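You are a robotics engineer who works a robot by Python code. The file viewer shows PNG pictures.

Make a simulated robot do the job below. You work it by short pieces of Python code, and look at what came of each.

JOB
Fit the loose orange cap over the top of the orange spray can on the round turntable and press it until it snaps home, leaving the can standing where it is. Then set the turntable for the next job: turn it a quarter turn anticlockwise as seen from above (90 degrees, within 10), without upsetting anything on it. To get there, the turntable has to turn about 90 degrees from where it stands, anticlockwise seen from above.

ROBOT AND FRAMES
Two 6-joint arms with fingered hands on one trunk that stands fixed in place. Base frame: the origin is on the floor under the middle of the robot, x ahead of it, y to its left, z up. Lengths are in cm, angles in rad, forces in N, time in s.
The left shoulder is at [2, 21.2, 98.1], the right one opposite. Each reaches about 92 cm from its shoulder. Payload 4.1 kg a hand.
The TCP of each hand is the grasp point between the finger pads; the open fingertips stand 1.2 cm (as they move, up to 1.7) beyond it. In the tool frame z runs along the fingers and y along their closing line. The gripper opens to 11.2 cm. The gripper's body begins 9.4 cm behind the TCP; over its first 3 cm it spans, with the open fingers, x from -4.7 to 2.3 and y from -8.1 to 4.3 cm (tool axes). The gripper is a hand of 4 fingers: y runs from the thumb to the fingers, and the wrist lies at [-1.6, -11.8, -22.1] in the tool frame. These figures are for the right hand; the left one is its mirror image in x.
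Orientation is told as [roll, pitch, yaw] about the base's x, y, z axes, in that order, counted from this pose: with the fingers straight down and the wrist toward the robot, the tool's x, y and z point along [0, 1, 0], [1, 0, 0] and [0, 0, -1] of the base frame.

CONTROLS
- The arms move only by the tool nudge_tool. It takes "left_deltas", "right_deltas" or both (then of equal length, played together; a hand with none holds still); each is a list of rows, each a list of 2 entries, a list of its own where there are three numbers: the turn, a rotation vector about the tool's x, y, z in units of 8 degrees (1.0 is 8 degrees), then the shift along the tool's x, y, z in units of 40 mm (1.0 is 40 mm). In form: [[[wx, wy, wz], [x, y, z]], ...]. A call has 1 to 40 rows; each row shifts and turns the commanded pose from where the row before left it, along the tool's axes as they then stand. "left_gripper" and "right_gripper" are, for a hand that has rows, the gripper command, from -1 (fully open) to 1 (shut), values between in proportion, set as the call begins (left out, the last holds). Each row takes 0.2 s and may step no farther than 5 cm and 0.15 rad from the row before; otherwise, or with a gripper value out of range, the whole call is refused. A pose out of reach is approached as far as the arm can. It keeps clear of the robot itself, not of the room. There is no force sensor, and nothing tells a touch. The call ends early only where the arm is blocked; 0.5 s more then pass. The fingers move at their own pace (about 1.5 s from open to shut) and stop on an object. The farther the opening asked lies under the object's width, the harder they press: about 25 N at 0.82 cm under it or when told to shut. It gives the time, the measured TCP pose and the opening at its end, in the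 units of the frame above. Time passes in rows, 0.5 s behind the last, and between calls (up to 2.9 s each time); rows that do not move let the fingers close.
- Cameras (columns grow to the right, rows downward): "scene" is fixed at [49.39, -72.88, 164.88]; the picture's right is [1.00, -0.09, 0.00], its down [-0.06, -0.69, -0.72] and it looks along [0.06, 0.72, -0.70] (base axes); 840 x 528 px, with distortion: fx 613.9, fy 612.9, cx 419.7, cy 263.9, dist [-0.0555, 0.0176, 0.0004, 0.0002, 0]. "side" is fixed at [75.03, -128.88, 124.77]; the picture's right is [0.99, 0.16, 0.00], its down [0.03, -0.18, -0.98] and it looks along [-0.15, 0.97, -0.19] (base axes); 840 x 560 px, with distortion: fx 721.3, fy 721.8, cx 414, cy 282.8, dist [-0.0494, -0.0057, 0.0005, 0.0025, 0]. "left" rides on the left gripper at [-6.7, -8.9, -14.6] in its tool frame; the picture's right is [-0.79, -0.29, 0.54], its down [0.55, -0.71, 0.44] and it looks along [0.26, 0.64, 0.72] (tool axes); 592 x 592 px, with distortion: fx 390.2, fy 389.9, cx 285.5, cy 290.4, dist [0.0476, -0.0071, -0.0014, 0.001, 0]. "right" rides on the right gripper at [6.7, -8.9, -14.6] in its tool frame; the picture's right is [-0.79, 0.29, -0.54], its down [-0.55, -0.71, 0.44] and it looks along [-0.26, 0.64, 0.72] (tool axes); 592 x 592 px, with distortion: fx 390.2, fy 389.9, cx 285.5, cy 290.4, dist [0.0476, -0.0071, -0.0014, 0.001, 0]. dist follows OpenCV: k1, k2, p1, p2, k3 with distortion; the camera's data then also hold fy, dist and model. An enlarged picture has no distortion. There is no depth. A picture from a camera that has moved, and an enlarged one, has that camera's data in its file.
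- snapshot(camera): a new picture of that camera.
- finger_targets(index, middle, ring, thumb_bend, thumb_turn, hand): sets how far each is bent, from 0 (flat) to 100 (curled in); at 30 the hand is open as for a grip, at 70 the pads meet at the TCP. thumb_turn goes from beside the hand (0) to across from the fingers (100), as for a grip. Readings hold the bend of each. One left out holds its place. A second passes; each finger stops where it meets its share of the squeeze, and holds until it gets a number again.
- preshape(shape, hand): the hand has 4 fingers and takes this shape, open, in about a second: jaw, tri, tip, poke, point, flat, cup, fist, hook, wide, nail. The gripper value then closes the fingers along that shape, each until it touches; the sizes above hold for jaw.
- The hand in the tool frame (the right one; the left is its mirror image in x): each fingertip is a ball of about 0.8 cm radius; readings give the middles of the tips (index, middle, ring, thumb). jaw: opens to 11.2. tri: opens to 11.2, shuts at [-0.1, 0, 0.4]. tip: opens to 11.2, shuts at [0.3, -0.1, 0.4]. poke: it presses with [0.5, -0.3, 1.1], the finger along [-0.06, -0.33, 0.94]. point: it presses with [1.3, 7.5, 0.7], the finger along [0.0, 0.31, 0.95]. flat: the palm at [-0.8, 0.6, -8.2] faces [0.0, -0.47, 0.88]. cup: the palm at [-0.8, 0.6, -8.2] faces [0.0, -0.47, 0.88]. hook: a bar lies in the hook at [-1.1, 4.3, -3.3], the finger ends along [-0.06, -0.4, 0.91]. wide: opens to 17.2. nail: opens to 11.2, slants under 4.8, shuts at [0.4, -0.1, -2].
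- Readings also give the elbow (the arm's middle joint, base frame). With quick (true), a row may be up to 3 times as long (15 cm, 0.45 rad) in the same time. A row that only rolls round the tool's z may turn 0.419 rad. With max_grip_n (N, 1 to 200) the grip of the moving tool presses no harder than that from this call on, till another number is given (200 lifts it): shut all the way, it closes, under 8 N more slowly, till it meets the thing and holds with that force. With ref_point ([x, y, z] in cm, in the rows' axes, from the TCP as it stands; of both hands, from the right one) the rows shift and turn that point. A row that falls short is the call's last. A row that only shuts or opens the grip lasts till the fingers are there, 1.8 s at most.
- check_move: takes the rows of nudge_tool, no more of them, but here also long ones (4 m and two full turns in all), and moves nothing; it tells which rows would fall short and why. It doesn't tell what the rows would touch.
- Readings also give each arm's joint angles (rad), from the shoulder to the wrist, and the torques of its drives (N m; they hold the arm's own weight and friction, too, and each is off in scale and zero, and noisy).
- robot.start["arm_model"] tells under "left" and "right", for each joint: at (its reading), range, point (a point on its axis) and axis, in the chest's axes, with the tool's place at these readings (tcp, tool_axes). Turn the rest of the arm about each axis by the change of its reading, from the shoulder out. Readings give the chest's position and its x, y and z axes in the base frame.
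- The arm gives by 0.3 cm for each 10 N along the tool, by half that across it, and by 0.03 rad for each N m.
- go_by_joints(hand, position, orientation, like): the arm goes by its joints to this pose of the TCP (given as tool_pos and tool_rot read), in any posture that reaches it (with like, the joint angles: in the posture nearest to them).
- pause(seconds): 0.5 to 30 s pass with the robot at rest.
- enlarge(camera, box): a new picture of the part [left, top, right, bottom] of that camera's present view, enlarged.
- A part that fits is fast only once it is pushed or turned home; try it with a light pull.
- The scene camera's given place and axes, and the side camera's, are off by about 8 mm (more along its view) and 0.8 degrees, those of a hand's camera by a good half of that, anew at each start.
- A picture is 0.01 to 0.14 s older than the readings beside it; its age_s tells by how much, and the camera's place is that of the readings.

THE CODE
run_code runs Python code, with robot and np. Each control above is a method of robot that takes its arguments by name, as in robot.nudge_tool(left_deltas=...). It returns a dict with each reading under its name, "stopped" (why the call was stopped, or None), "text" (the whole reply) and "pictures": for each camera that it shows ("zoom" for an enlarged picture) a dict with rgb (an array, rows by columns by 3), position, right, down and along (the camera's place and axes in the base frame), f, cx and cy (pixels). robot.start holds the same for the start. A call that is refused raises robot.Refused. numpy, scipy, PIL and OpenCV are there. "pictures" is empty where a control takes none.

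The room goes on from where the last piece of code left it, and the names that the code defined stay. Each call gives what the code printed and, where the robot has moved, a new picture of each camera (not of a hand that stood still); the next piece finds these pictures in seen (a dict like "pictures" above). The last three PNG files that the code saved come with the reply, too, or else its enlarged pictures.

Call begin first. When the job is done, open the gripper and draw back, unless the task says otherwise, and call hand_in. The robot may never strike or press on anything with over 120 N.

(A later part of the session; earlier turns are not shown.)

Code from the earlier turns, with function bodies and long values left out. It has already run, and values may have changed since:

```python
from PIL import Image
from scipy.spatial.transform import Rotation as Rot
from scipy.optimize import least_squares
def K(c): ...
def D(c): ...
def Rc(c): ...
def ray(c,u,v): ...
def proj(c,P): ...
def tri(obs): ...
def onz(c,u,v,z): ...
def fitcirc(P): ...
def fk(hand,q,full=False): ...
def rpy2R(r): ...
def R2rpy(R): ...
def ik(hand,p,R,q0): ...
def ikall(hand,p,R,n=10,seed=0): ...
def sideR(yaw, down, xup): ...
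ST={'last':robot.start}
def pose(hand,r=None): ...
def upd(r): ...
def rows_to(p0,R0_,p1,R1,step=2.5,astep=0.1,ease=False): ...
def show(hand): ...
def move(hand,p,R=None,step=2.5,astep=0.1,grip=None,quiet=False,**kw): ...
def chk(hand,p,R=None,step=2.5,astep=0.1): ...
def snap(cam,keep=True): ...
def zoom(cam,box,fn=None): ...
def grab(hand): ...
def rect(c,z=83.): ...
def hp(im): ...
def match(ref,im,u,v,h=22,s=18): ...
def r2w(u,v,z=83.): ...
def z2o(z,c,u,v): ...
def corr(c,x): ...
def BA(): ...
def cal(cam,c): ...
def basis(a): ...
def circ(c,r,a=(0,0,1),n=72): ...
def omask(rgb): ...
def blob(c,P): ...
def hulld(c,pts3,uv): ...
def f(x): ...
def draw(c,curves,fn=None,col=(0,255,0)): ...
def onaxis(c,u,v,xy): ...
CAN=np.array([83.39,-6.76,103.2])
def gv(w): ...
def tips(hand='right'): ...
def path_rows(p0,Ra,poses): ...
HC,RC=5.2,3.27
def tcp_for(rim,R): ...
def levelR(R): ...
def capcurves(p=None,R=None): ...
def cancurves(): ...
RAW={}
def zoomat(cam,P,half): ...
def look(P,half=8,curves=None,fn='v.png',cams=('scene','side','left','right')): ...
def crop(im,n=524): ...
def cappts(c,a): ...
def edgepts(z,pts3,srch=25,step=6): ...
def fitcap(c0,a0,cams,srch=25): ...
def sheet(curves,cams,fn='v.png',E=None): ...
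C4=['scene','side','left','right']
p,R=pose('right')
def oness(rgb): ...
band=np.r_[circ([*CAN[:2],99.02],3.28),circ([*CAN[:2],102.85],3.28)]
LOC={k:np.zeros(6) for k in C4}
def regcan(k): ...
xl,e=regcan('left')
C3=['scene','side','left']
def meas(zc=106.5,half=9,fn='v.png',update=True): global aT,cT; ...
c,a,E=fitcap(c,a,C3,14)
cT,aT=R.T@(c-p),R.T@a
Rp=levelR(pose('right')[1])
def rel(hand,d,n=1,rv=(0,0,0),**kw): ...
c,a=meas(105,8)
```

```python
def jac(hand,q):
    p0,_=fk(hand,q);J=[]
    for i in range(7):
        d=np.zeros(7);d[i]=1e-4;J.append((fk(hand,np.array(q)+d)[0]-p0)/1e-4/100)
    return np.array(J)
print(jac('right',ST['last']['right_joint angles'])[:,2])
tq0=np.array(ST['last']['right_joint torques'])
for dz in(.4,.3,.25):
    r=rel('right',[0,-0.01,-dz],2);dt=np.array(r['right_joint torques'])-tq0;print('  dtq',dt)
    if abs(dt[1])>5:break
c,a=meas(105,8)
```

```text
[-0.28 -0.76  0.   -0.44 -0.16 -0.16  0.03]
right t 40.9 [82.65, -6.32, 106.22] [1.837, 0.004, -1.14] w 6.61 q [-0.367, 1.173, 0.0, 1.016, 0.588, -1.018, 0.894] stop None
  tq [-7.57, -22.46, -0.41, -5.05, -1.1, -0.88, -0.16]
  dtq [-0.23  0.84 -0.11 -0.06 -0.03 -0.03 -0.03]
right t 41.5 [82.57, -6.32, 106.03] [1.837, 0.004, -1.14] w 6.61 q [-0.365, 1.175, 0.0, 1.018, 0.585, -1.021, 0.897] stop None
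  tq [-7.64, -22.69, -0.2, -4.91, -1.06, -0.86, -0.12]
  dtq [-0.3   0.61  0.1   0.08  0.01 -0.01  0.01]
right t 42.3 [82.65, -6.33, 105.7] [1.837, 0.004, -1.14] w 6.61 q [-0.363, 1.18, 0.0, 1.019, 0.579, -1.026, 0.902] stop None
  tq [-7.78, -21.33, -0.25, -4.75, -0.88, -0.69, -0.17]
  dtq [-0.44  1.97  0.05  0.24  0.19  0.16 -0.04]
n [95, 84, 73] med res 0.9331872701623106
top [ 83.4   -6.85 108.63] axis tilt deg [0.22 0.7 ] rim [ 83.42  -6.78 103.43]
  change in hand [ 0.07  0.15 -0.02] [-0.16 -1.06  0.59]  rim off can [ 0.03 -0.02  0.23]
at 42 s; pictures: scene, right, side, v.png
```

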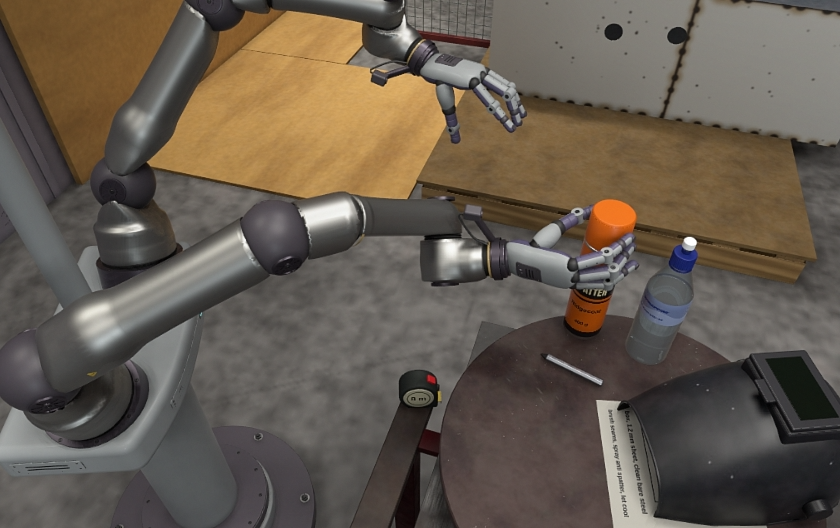

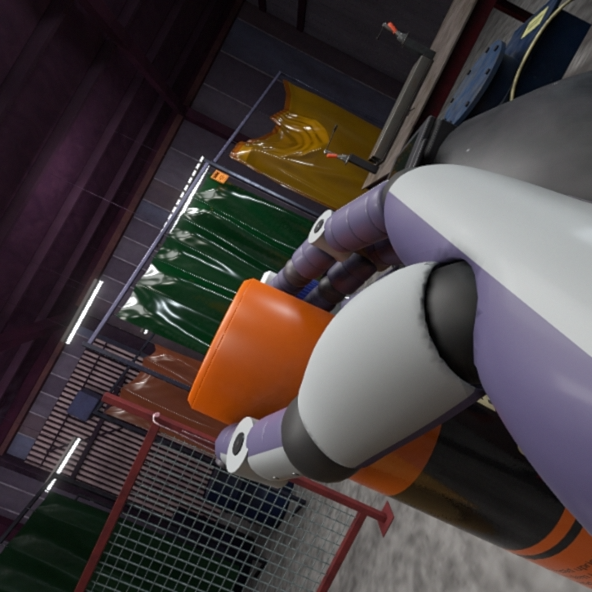

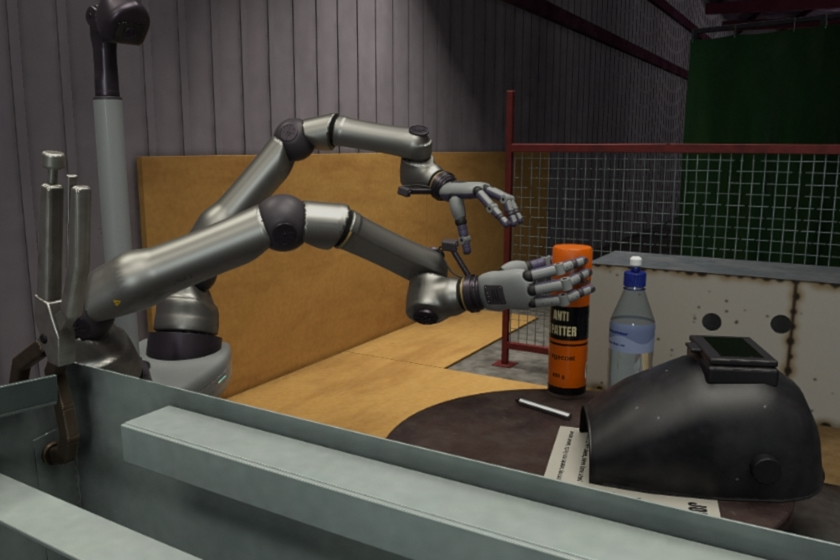

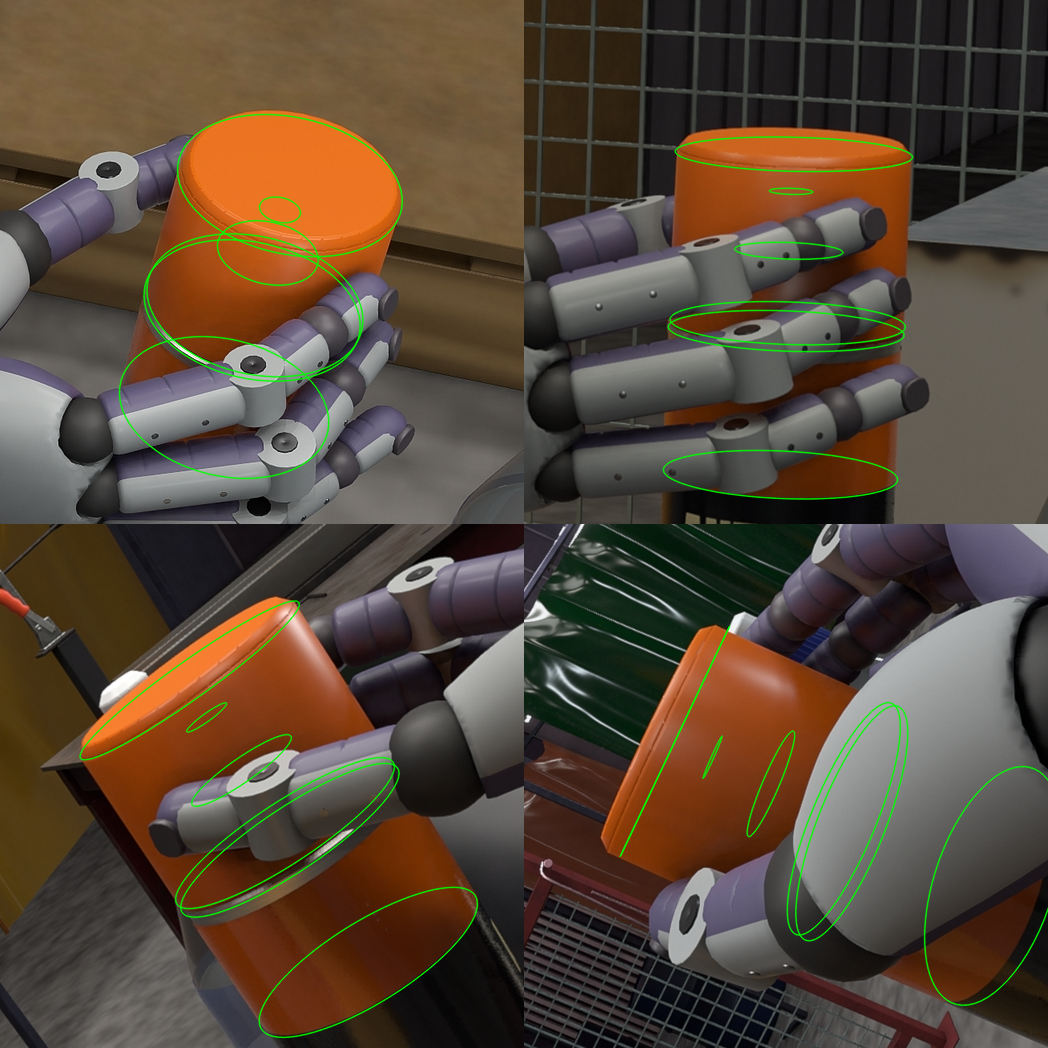

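```python
tq0=np.array([-7.6,-22.6,-0.3,-5.0,-1.08,-0.87,-0.14])
def fz(hand='right'):
    r=ST['last'];J=jac(hand,r[hand+'_joint angles']);dt=np.array(r[hand+'_joint torques'])-tq0
    w=np.array([1,1,0,2,6,6,6.]);F=np.linalg.lstsq(-J*w[:,None],dt*w,rcond=None)[0];print('  force on hand',F);return F
ims=[]
for i in range(4):
    r=rel('right',[0,0,-.15],1);F=fz()
    z=zoomat('left',[*CAN[:2],104.5],5.5);ims.append(crop(z['rgb']))
    if F[2]>16:break
Image.fromarray(np.hstack(ims)).save('w.png')
tips();c,a=meas(105,8)
```

```text
right t 42.7 [82.66, -6.33, 105.69] [1.841, 0.002, -1.14] w 6.59 q [-0.363, 1.18, 0.0, 1.019, 0.579, -1.026, 0.902] stop None
  tq [-7.09, -20.8, -0.05, -4.08, -0.82, -0.58, -0.15]
  force on hand [ 0.6  -0.15  1.9 ]
right t 43.2 [82.66, -6.34, 105.65] [1.839, 0.001, -1.142] w 6.59 q [-0.361, 1.182, 0.0, 1.018, 0.576, -1.028, 0.904] stop None
  tq [-6.74, -19.33, -0.32, -3.7, -0.62, -0.35, -0.21]
  force on hand [ 0.1  -0.17  3.19]
right t 43.6 [82.61, -6.39, 105.54] [1.843, -0.003, -1.142] w 6.59 q [-0.361, 1.185, 0.0, 1.018, 0.572, -1.031, 0.908] stop None
  tq [-6.09, -17.53, -0.28, -2.89, -0.29, -0.02, -0.24]
  force on hand [ 0.   -0.09  5.23]
right t 44.1 [82.62, -6.36, 105.49] [1.847, -0.003, -1.142] w 6.59 q [-0.361, 1.189, 0.0, 1.014, 0.571, -1.035, 0.908] stop None
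  tq [-6.63, -16.31, -0.24, -2.4, -0.1, 0.3, -0.36]
  force on hand [ 0.21 -0.73  6.56]
bend [43.0, 43.0, 33.0, 57.0, 98.0] w 6.59
[[  1.05   4.4    0.5   84.63 -10.28 106.65]
 [ -1.14   4.46   0.76  85.42  -9.99 104.61]
 [ -3.37   5.98  -0.04  85.91 -11.44 102.25]
 [  0.36  -3.66   0.51  81.45  -2.87 105.96]]
n [94, 70, 37] med res 0.8426938866243532
top [ 83.39  -6.8  108.49] axis tilt deg [2.1  2.52] rim [ 83.58  -6.57 103.29]
  change in hand [ 0.03 -0.04  0.09] [-0.43 -1.28  1.84]  rim off can [0.19 0.19 0.09]
at 44 s; pictures: scene, side, v.png
```

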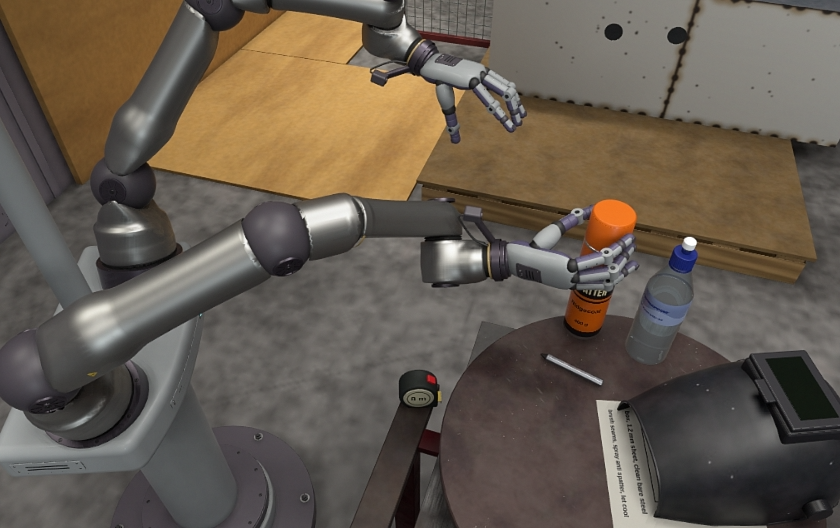

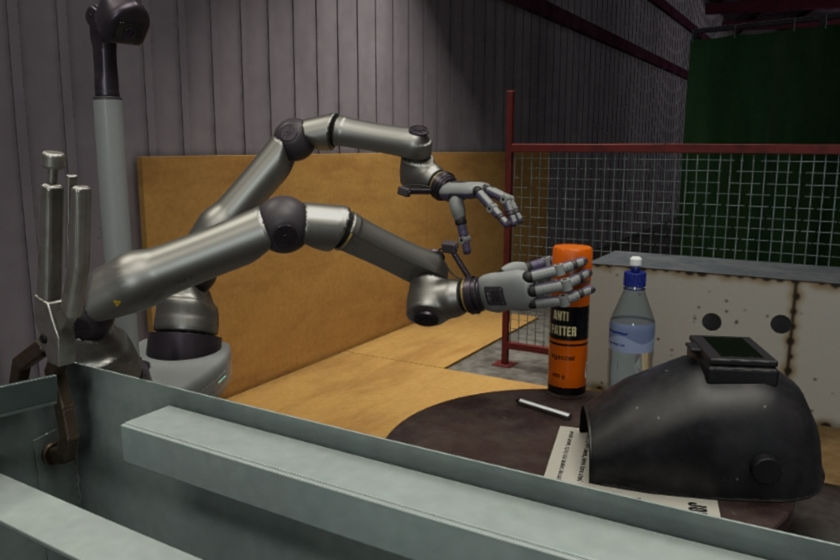

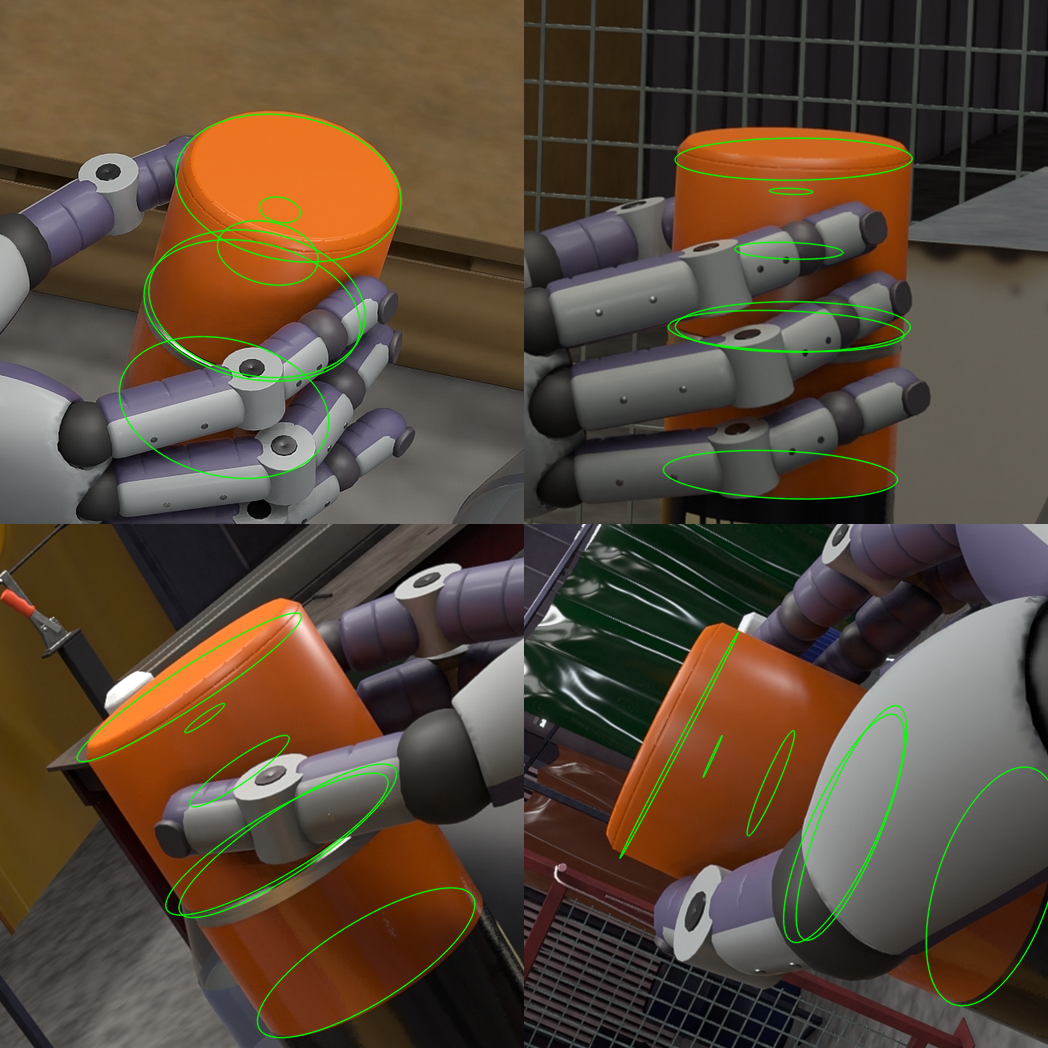

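View /workdir/runs/start0/w.png

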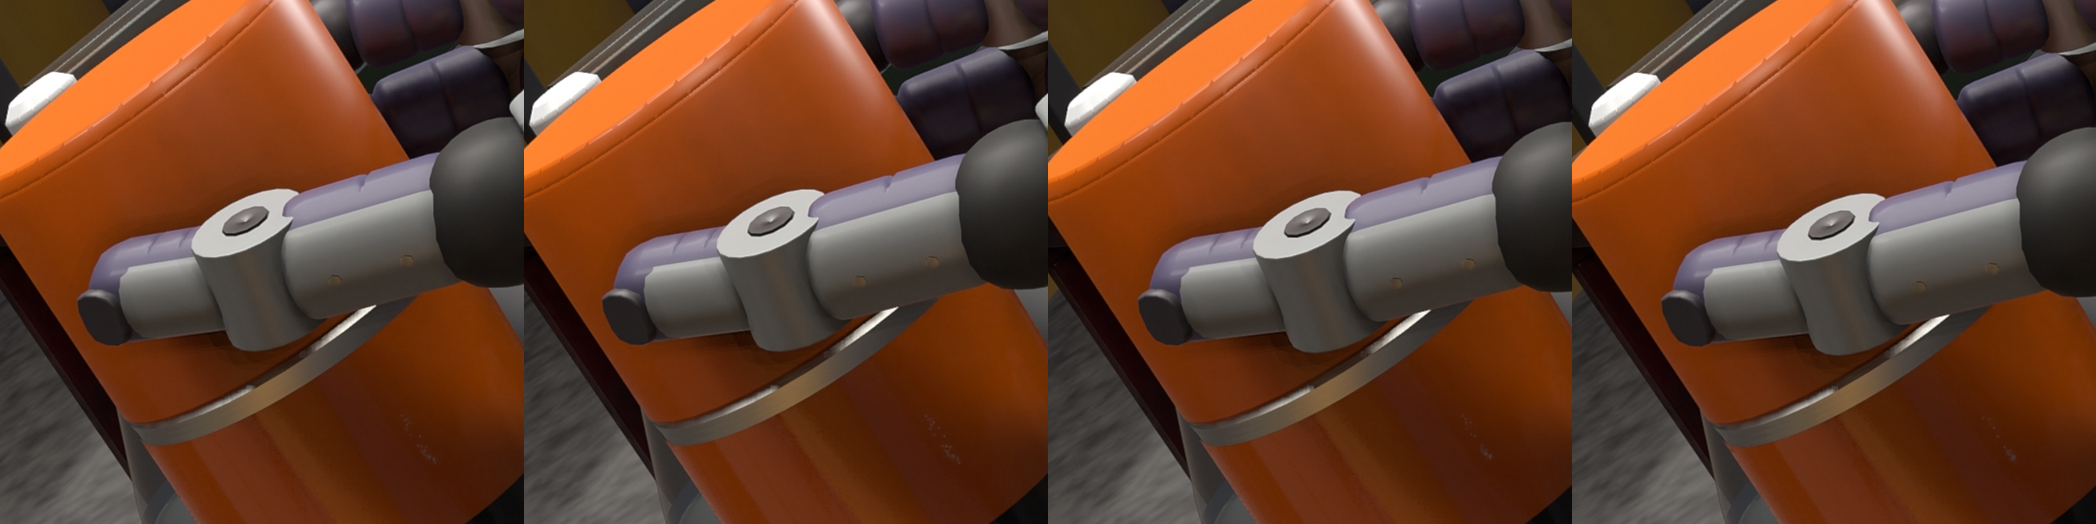

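```python
r=rel('right',[0,0,.5],2);fz()
r=upd(robot.finger_targets(index=36,middle=36,ring=33,thumb_bend=34,hand='right'));T=tips();print(np.linalg.norm(T[:,:2]-CAN[:2],axis=1));fz()
look([*CAN[:2],105],8,None)
```

```text
right t 44.6 [82.63, -6.38, 105.57] [1.839, -0.002, -1.142] w 6.59 q [-0.361, 1.182, 0.0, 1.018, 0.576, -1.028, 0.902] stop None
  tq [-7.63, -21.48, -0.01, -3.92, -0.7, -0.38, -0.24]
  force on hand [ 0.11 -0.43  2.3 ]
bend [37.0, 36.0, 33.0, 35.0, 99.0] w 9.93
[[  1.08   5.37   0.43  84.98 -11.2  106.65]
 [ -1.09   5.44   0.55  85.63 -10.97 104.59]
 [ -3.37   5.98  -0.04  85.89 -11.44 102.24]
 [ -0.26  -5.89   0.37  80.55  -0.84 105.37]]
[4.71 4.77 5.31 6.57]
  force on hand [-0.76  0.2   0.12]
at 46 s; pictures: scene, right, side, v.png, last.png
```

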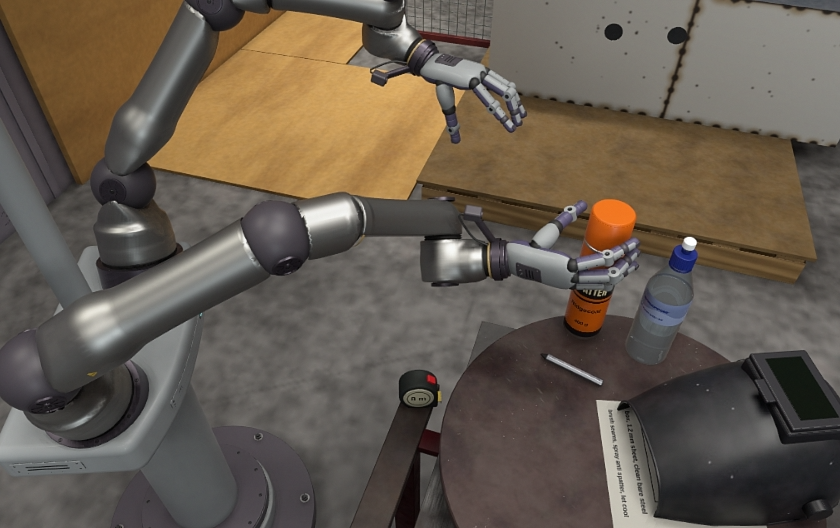

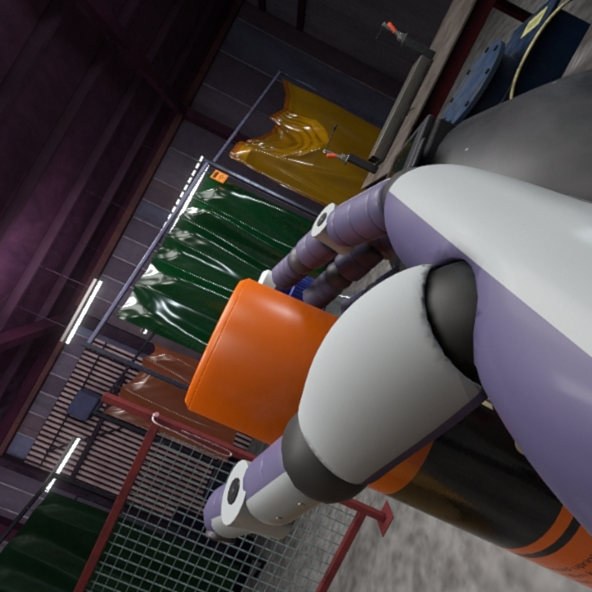

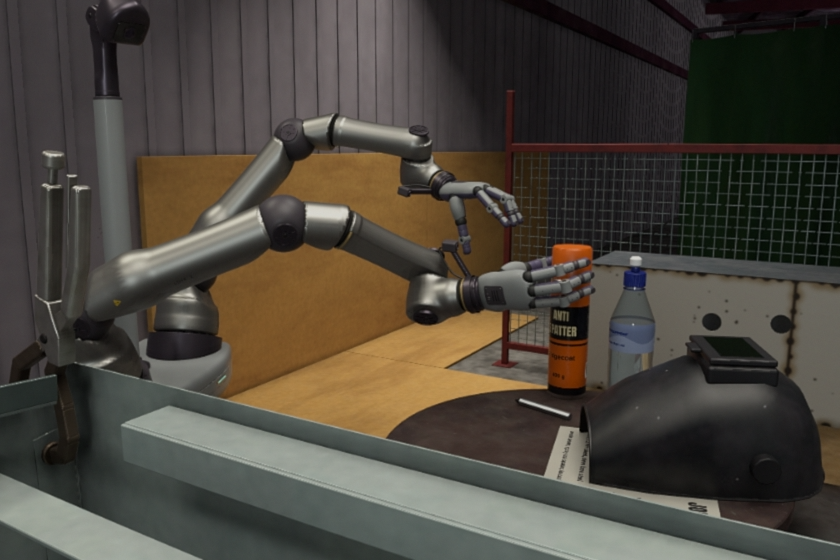

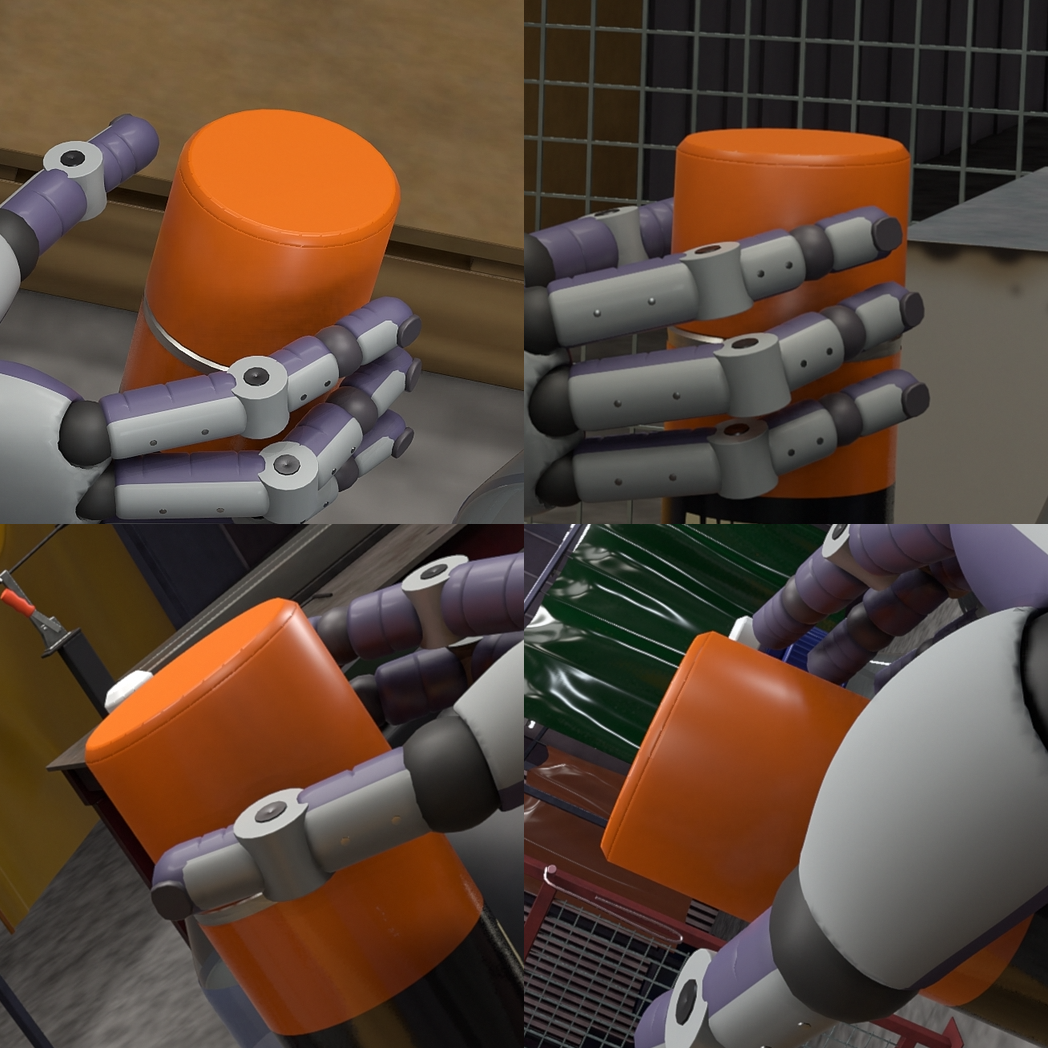

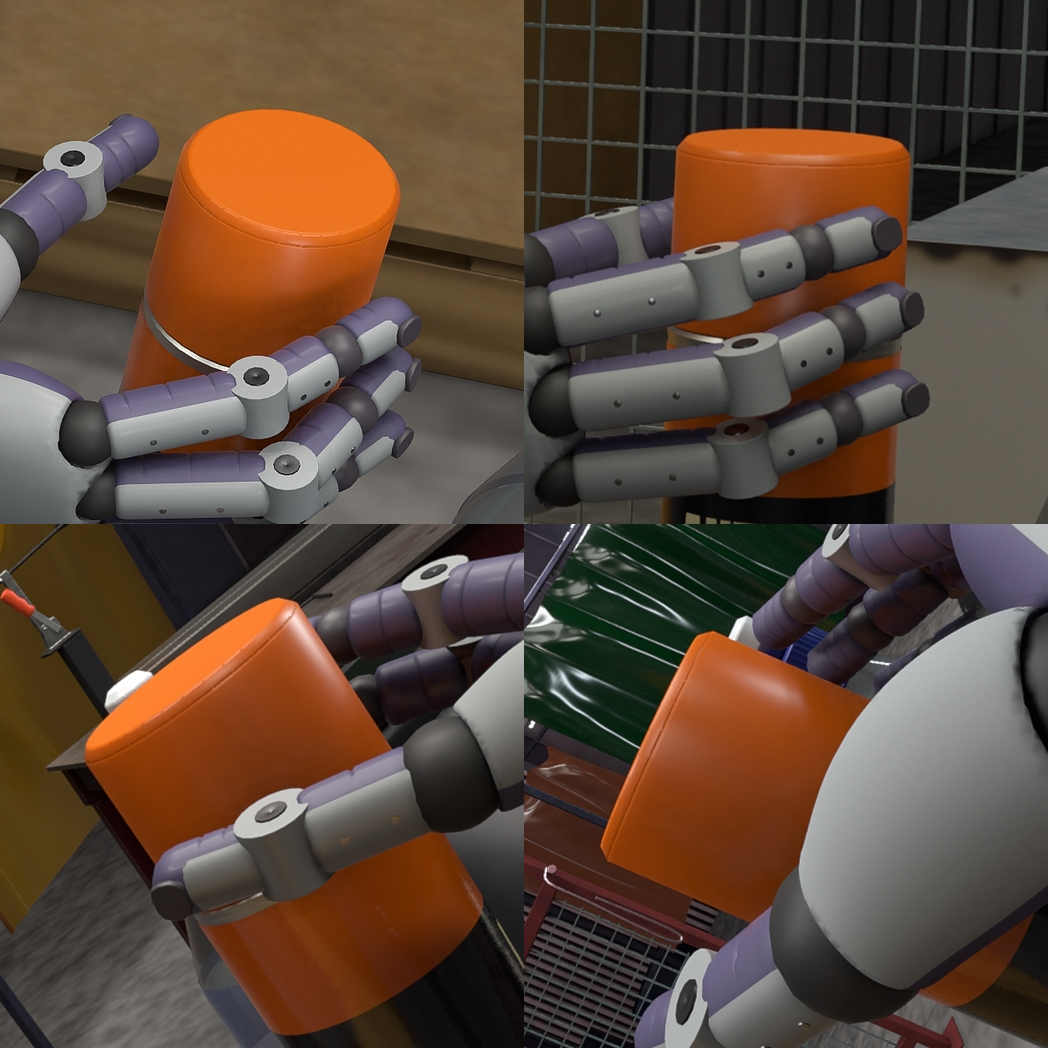

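```python
def look(P,half=8,curves=None,fn='v.png',cams=('scene','side','left','right')):
    ims=[]
    for cam in cams:
        z=zoomat(cam,P,half);ims.append(crop(draw(z,curves) if curves else z['rgb']))
    im=np.hstack(ims) if len(ims)<4 else np.vstack([np.hstack(ims[:2]),np.hstack(ims[2:])])
    Image.fromarray(im).save(fn)
r=upd(robot.finger_targets(index=30,middle=30,ring=30,thumb_bend=32,hand='right'));T=tips()
hd=np.array([np.cos(.43),np.sin(.43),0])
rel('right',-6*hd+[0,0,.5],6)
rel('right',-8*hd+[0,-2,5],5)
look([*CAN[:2],105],5.2,None,cams=C3);REF0=dict(RAW)
def pokeR(yaw,tilt):  # tool z 'tilt' deg forward of straight down
    return rpy2R([0,-np.radians(tilt),np.radians(yaw)])
PK=np.array([0.5,-0.3,1.1])
for yaw in(0,10,20):
  for tilt in(30,35,40,45):
    R=pokeR(yaw,tilt);print(yaw,tilt,[ikall('right',np.array([*CAN[:2],z])-R@PK,R,5) for z in(110.5,107.5)])
```

```text
bend [32.0, 30.0, 30.0, 32.0, 100.0] w 10.57
[[  1.08   5.92   0.52  85.29 -11.66 106.69]
 [ -1.05   6.33   0.49  85.94 -11.81 104.62]
 [ -3.41   6.41  -0.06  86.06 -11.84 102.2 ]
 [ -0.55  -6.08   0.35  80.52  -0.64 105.09]]
right t 48.4 [77.31, -8.88, 106.09] [1.838, 0.002, -1.14] w 11.0 q [-0.363, 1.023, 0.0, 1.388, 0.527, -1.206, 1.025] stop None
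  tq [-7.26, -21.51, -0.22, -4.11, -0.98, -0.96, -0.14]
right t 49.9 [69.92, -14.32, 111.0] [1.836, 0.002, -1.14] w 11.0 q [-0.353, 0.75, 0.0, 1.77, 0.499, -1.299, 1.089] stop None
  tq [-5.96, -16.61, -0.1, -4.18, -0.93, -0.98, -0.17]
0 30 [[array([-0.39,  1.06,  0.  ,  0.61, -1.03,  0.58,  0.78])], [array([-0.34,  0.99,  0.  ,  0.88, -1.33,  0.47,  1.12])]]
0 35 [[array([-0.33,  0.94,  0.  ,  0.97, -1.6 ,  0.42,  1.37])], [array([-0.29,  0.93,  0.  ,  1.07, -1.85,  0.4 ,  1.62])]]
0 40 [[array([-0.28,  0.89,  0.  ,  1.1 , -2.06,  0.4 ,  1.82])], [array([-0.24,  0.9 ,  0.  ,  1.16, -2.25,  0.41,  2.  ]), array([-0.27,  0.96,  0.  ,  0.68,  1.99, -0.37, -2.3 ])]]
0 45 [[array([-0.24,  0.88,  0.  ,  1.16, -2.41,  0.43,  2.14]), array([-0.3 ,  0.92,  0.  ,  0.71,  1.78, -0.35, -2.1 ])], [array([-0.22,  0.9 ,  0.  ,  1.21, -2.53,  0.47,  2.27]), array([-0.31,  0.93,  0.  ,  0.79,  1.54, -0.35, -1.85])]]
10 30 [[], [array([-0.33,  0.99,  0.  ,  0.79, -0.88,  0.36,  0.6 ])]]
10 35 [[array([-0.3 ,  0.92,  0.  ,  0.96, -1.32,  0.24,  1.03])], [array([-0.23,  0.91,  0.  ,  1.07, -1.86,  0.17,  1.55])]]
10 40 [[array([-0.19,  0.88,  0.  ,  1.06, -2.29,  0.14,  1.97])], [array([-0.15,  0.9 ,  0.  ,  1.07, -2.63,  0.14,  2.3 ]), array([-0.15,  0.93,  0.  ,  0.79,  2.65, -0.14, -2.99])]]
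10 45 [[array([-0.17,  0.89,  0.  ,  0.8 ,  2.48, -0.08, -2.83])], [array([-0.18,  0.91,  0.  ,  0.82,  2.08, -0.07, -2.42])]]
20 30 [[], []]
20 35 [[array([-0.31,  1.03,  0.  ,  0.5 , -0.19,  0.46, -0.16])], [array([-0.1 ,  0.97,  0.  ,  0.79, -2.7 , -0.25,  2.3 ]), array([-0.29,  0.98,  0.  ,  0.72, -0.24,  0.29, -0.1 ])]]
20 40 [[array([-0.24,  0.89,  0.  ,  1.01, -1.12, -0.01,  0.77]), array([-0.3 ,  0.93,  0.  ,  0.79, -0.24,  0.18, -0.1 ])], []]
20 45 [[array([-0.29,  0.9 ,  0.  ,  0.91, -0.11,  0.02, -0.23])], [array([-0.27,  0.9 ,  0.  ,  1.  , -0.14, -0.08, -0.2 ]), array([-0.26,  0.92,  0.  ,  0.86,  0.39,  0.05, -0.73])]]
at 50 s; pictures: scene, right, side, v.png
```

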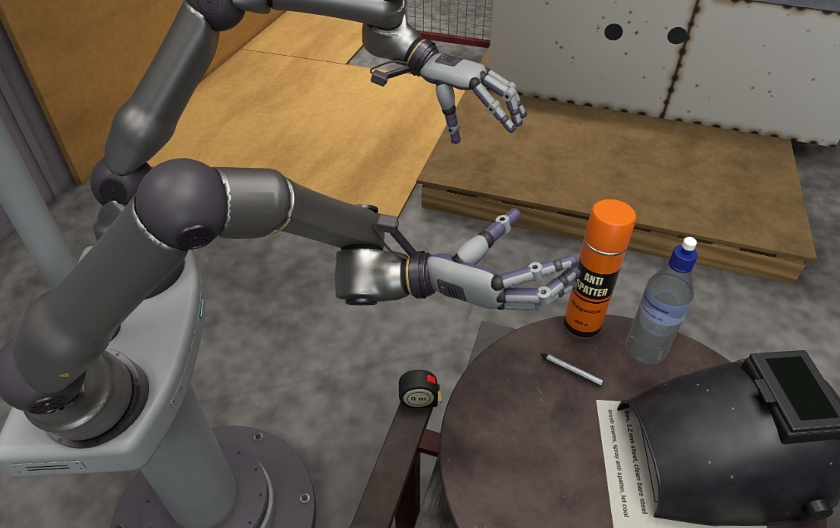

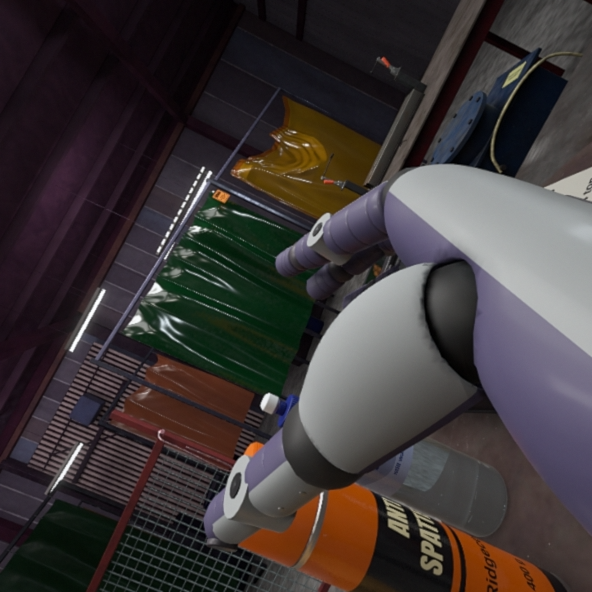

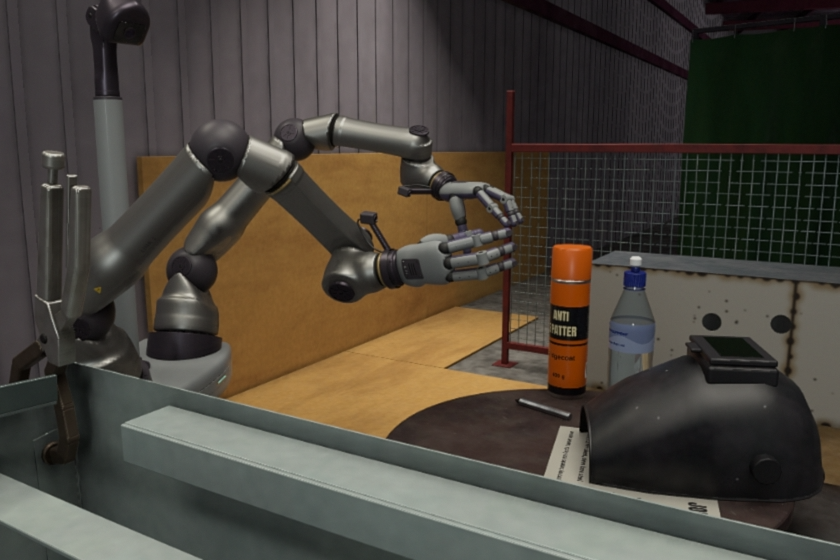

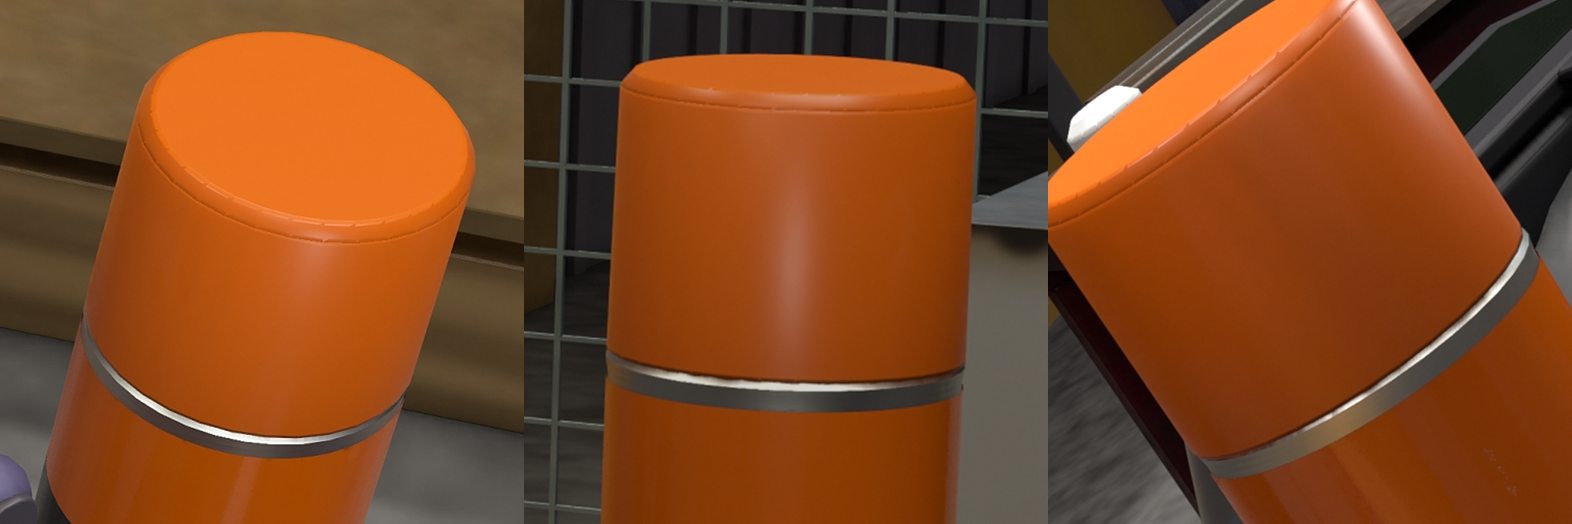

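```python
rel('right',[-6,-5,4],4)
r=upd(robot.preshape(shape='poke',hand='right'));tips()
Rk=pokeR(-3,33);Pk0=np.array([68,-15,116.])
qk,e=ik('right',np.array([*CAN[:2],109.5])-Rk@PK,Rk,[-0.33,0.94,0,0.97,-1.6,0.42,1.37]);print(qk,e)
q=qk
for s_ in np.linspace(0,1,5):
    P=np.array([*CAN[:2],111.5])*(1-s_)+s_*Pk0;q,e=ik('right',P-Rk@PK,Rk,q);print(P,q,round(e,3))
q1=q;q0=np.array(ST['last']['right_joint angles'])
for s_ in np.linspace(0,1,7):
    p,R,J=fk('right',q0+(q1-q0)*s_,True);print(round(s_,2),p,'cam',p+R@[6.7,-8.9,-14.6],'wrist',J[5])
```

```text
right t 51.0 [63.92, -19.25, 115.12] [1.836, 0.002, -1.14] w 11.0 q [-0.328, 0.522, 0.0, 2.021, 0.473, -1.311, 1.112] stop None
  tq [-5.25, -13.68, -0.19, -4.5, -0.87, -1.03, -0.14]
bend [71.0, 86.0, 91.0, 100.0, 93.0] w 0.0
[[  0.61   0.23   0.45  64.27 -19.36 115.84]
 [ -1.12  -1.1   -2.61  61.44 -19.18 113.37]
 [ -2.68  -2.03  -4.07  60.14 -18.74 111.48]
 [  1.21  -0.04  -4.09  60.02 -20.99 115.23]]
[-0.35  0.97  0.    0.91 -1.5   0.5   1.3 ] 2.9132532469447455e-14
[ 83.39  -6.76 111.5 ] [-0.38  1.    0.    0.79 -1.33  0.54  1.11] 0.0
[ 79.54  -8.82 112.62] [-0.35  0.79  0.    1.17 -1.63  0.49  1.45] 0.0
[ 75.69 -10.88 113.75] [-0.33  0.64  0.    1.4  -1.79  0.49  1.61] 0.0
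[ 71.85 -12.94 114.88] [-0.31  0.5   0.    1.57 -1.88  0.48  1.7 ] 0.0
[ 68. -15. 116.] [-0.3   0.38  0.    1.71 -1.92  0.48  1.75] 0.0
0.0 [ 64.01 -19.29 114.88] cam [ 45.9  -17.82 117.56] wrist [ 40.04 -17.26 107.55]
0.17 [ 65.62  -9.68 117.25] cam [ 48.42 -15.26 120.45] wrist [ 42.94 -18.33 110.68]
0.33 [ 64.27  -2.5  116.69] cam [ 49.72 -11.93 122.73] wrist [ 45.25 -18.79 114.5 ]
0.5 [ 62.61   0.2  113.79] cam [ 50.12  -8.81 123.8 ] wrist [ 46.7  -18.65 118.66]
0.67 [ 62.7  -2.1 111. ] cam [ 50.39  -6.9  123.76] wrist [ 47.17 -18.02 122.75]
0.83 [ 64.9   -8.18 111.41] cam [ 51.2   -6.7  123.56] wrist [ 46.74 -17.05 126.37]
1.0 [ 67.63 -15.48 117.09] cam [ 52.58  -7.98 124.48] wrist [ 45.6  -15.98 129.21]
at 53 s; pictures: scene, right, side
```

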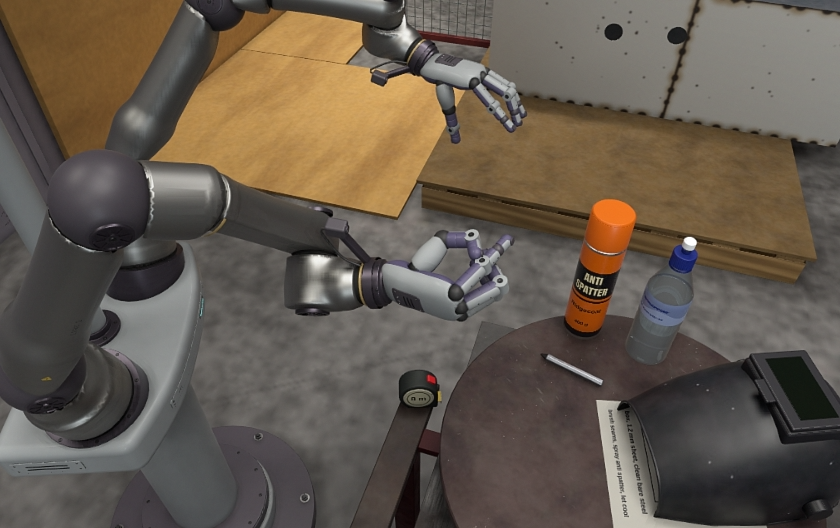

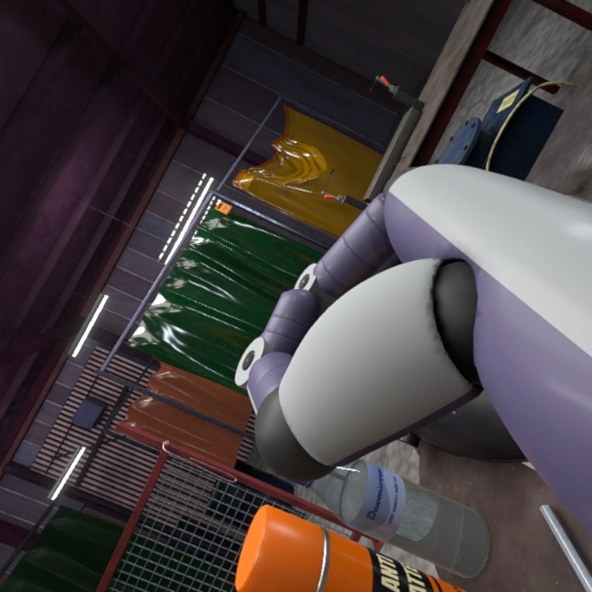

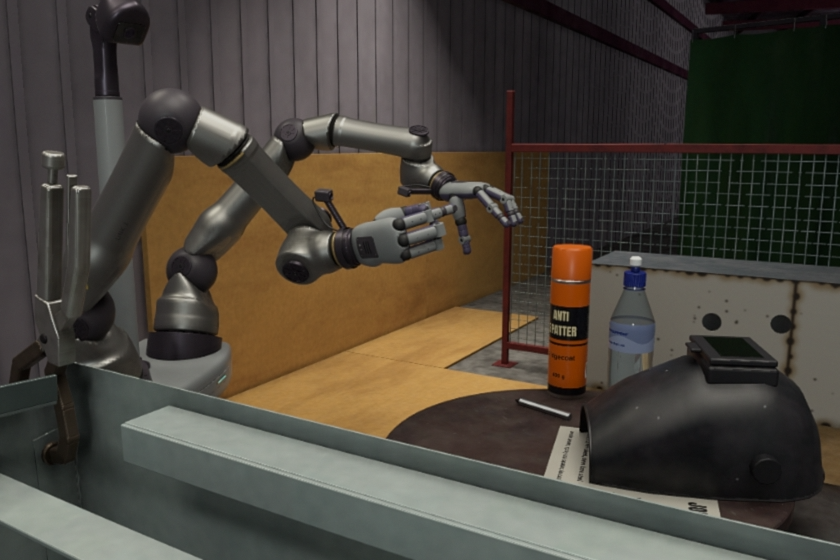

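```python
r=upd(robot.go_by_joints(hand='right',position=list(map(float,Pk0-Rk@PK)),orientation=list(map(float,R2rpy(Rk))),like=list(map(float,q1))));show('right')
TB=np.array([0.61,0.15,0.5])
Pt=np.array([*CAN[:2],108.6+0.8+2.2])-Rk@TB
r=chk('right',Pt+[-3,-1.5,1.5],Rk)
if 'every row is in reach' in r['text']:
    move('right',Pt+[-3,-1.5,1.5],Rk,step=2);move('right',Pt,Rk,step=1)
T=tips();print(ST['last']['right_joint torques'])
look([*CAN[:2],109],8,[circ([*CAN[:2],108.6],3.0),np.array([[*CAN[:2],108.6],[*CAN[:2],113]])])
```

```text
right t 56.2 [67.64, -15.49, 117.16] [0.0, -0.579, -0.055] w 0.0 q [-0.297, 0.379, 0.0, 1.716, -1.934, 0.482, 1.761] stop None
every row is in reach
right fingertips at the last pose, as now bent (base frame): [[80.2, -8.2, 113.0], [76.6, -9.7, 115.4], [75.6, -11.3, 116.0], [77.3, -8.0, 116.9]]
right t 58.3 [79.78, -8.77, 113.22] [0.0, -0.571, -0.049] w 0.0 q [-0.351, 0.826, 0.0, 1.112, -1.585, 0.494, 1.395] stop None
  err [-0.18  0.08 -0.22] [0.01 0.28 0.19]
right t 59.6 [83.09, -7.46, 112.16] [0.0, -0.572, -0.049] w 0.0 q [-0.37, 1.004, 0.0, 0.794, -1.333, 0.529, 1.114] stop None
  err [ 0.13 -0.11  0.22] [0.01 0.23 0.19]
bend [71.0, 91.0, 94.0, 100.0, 100.0] w 0.0
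[[  0.61   0.08   0.42  83.41  -6.87 111.85]
 [ -1.1   -1.62  -3.49  79.79  -8.4  114.22]
 [ -2.76  -2.06  -4.46  78.81 -10.01 114.79]
 [  0.7   -0.33  -4.39  80.47  -6.63 115.67]]
[-7.66, -22.49, -0.12, -5.24, -0.78, -0.51, 0.0]
at 60 s; pictures: scene, right, side, v.png
```

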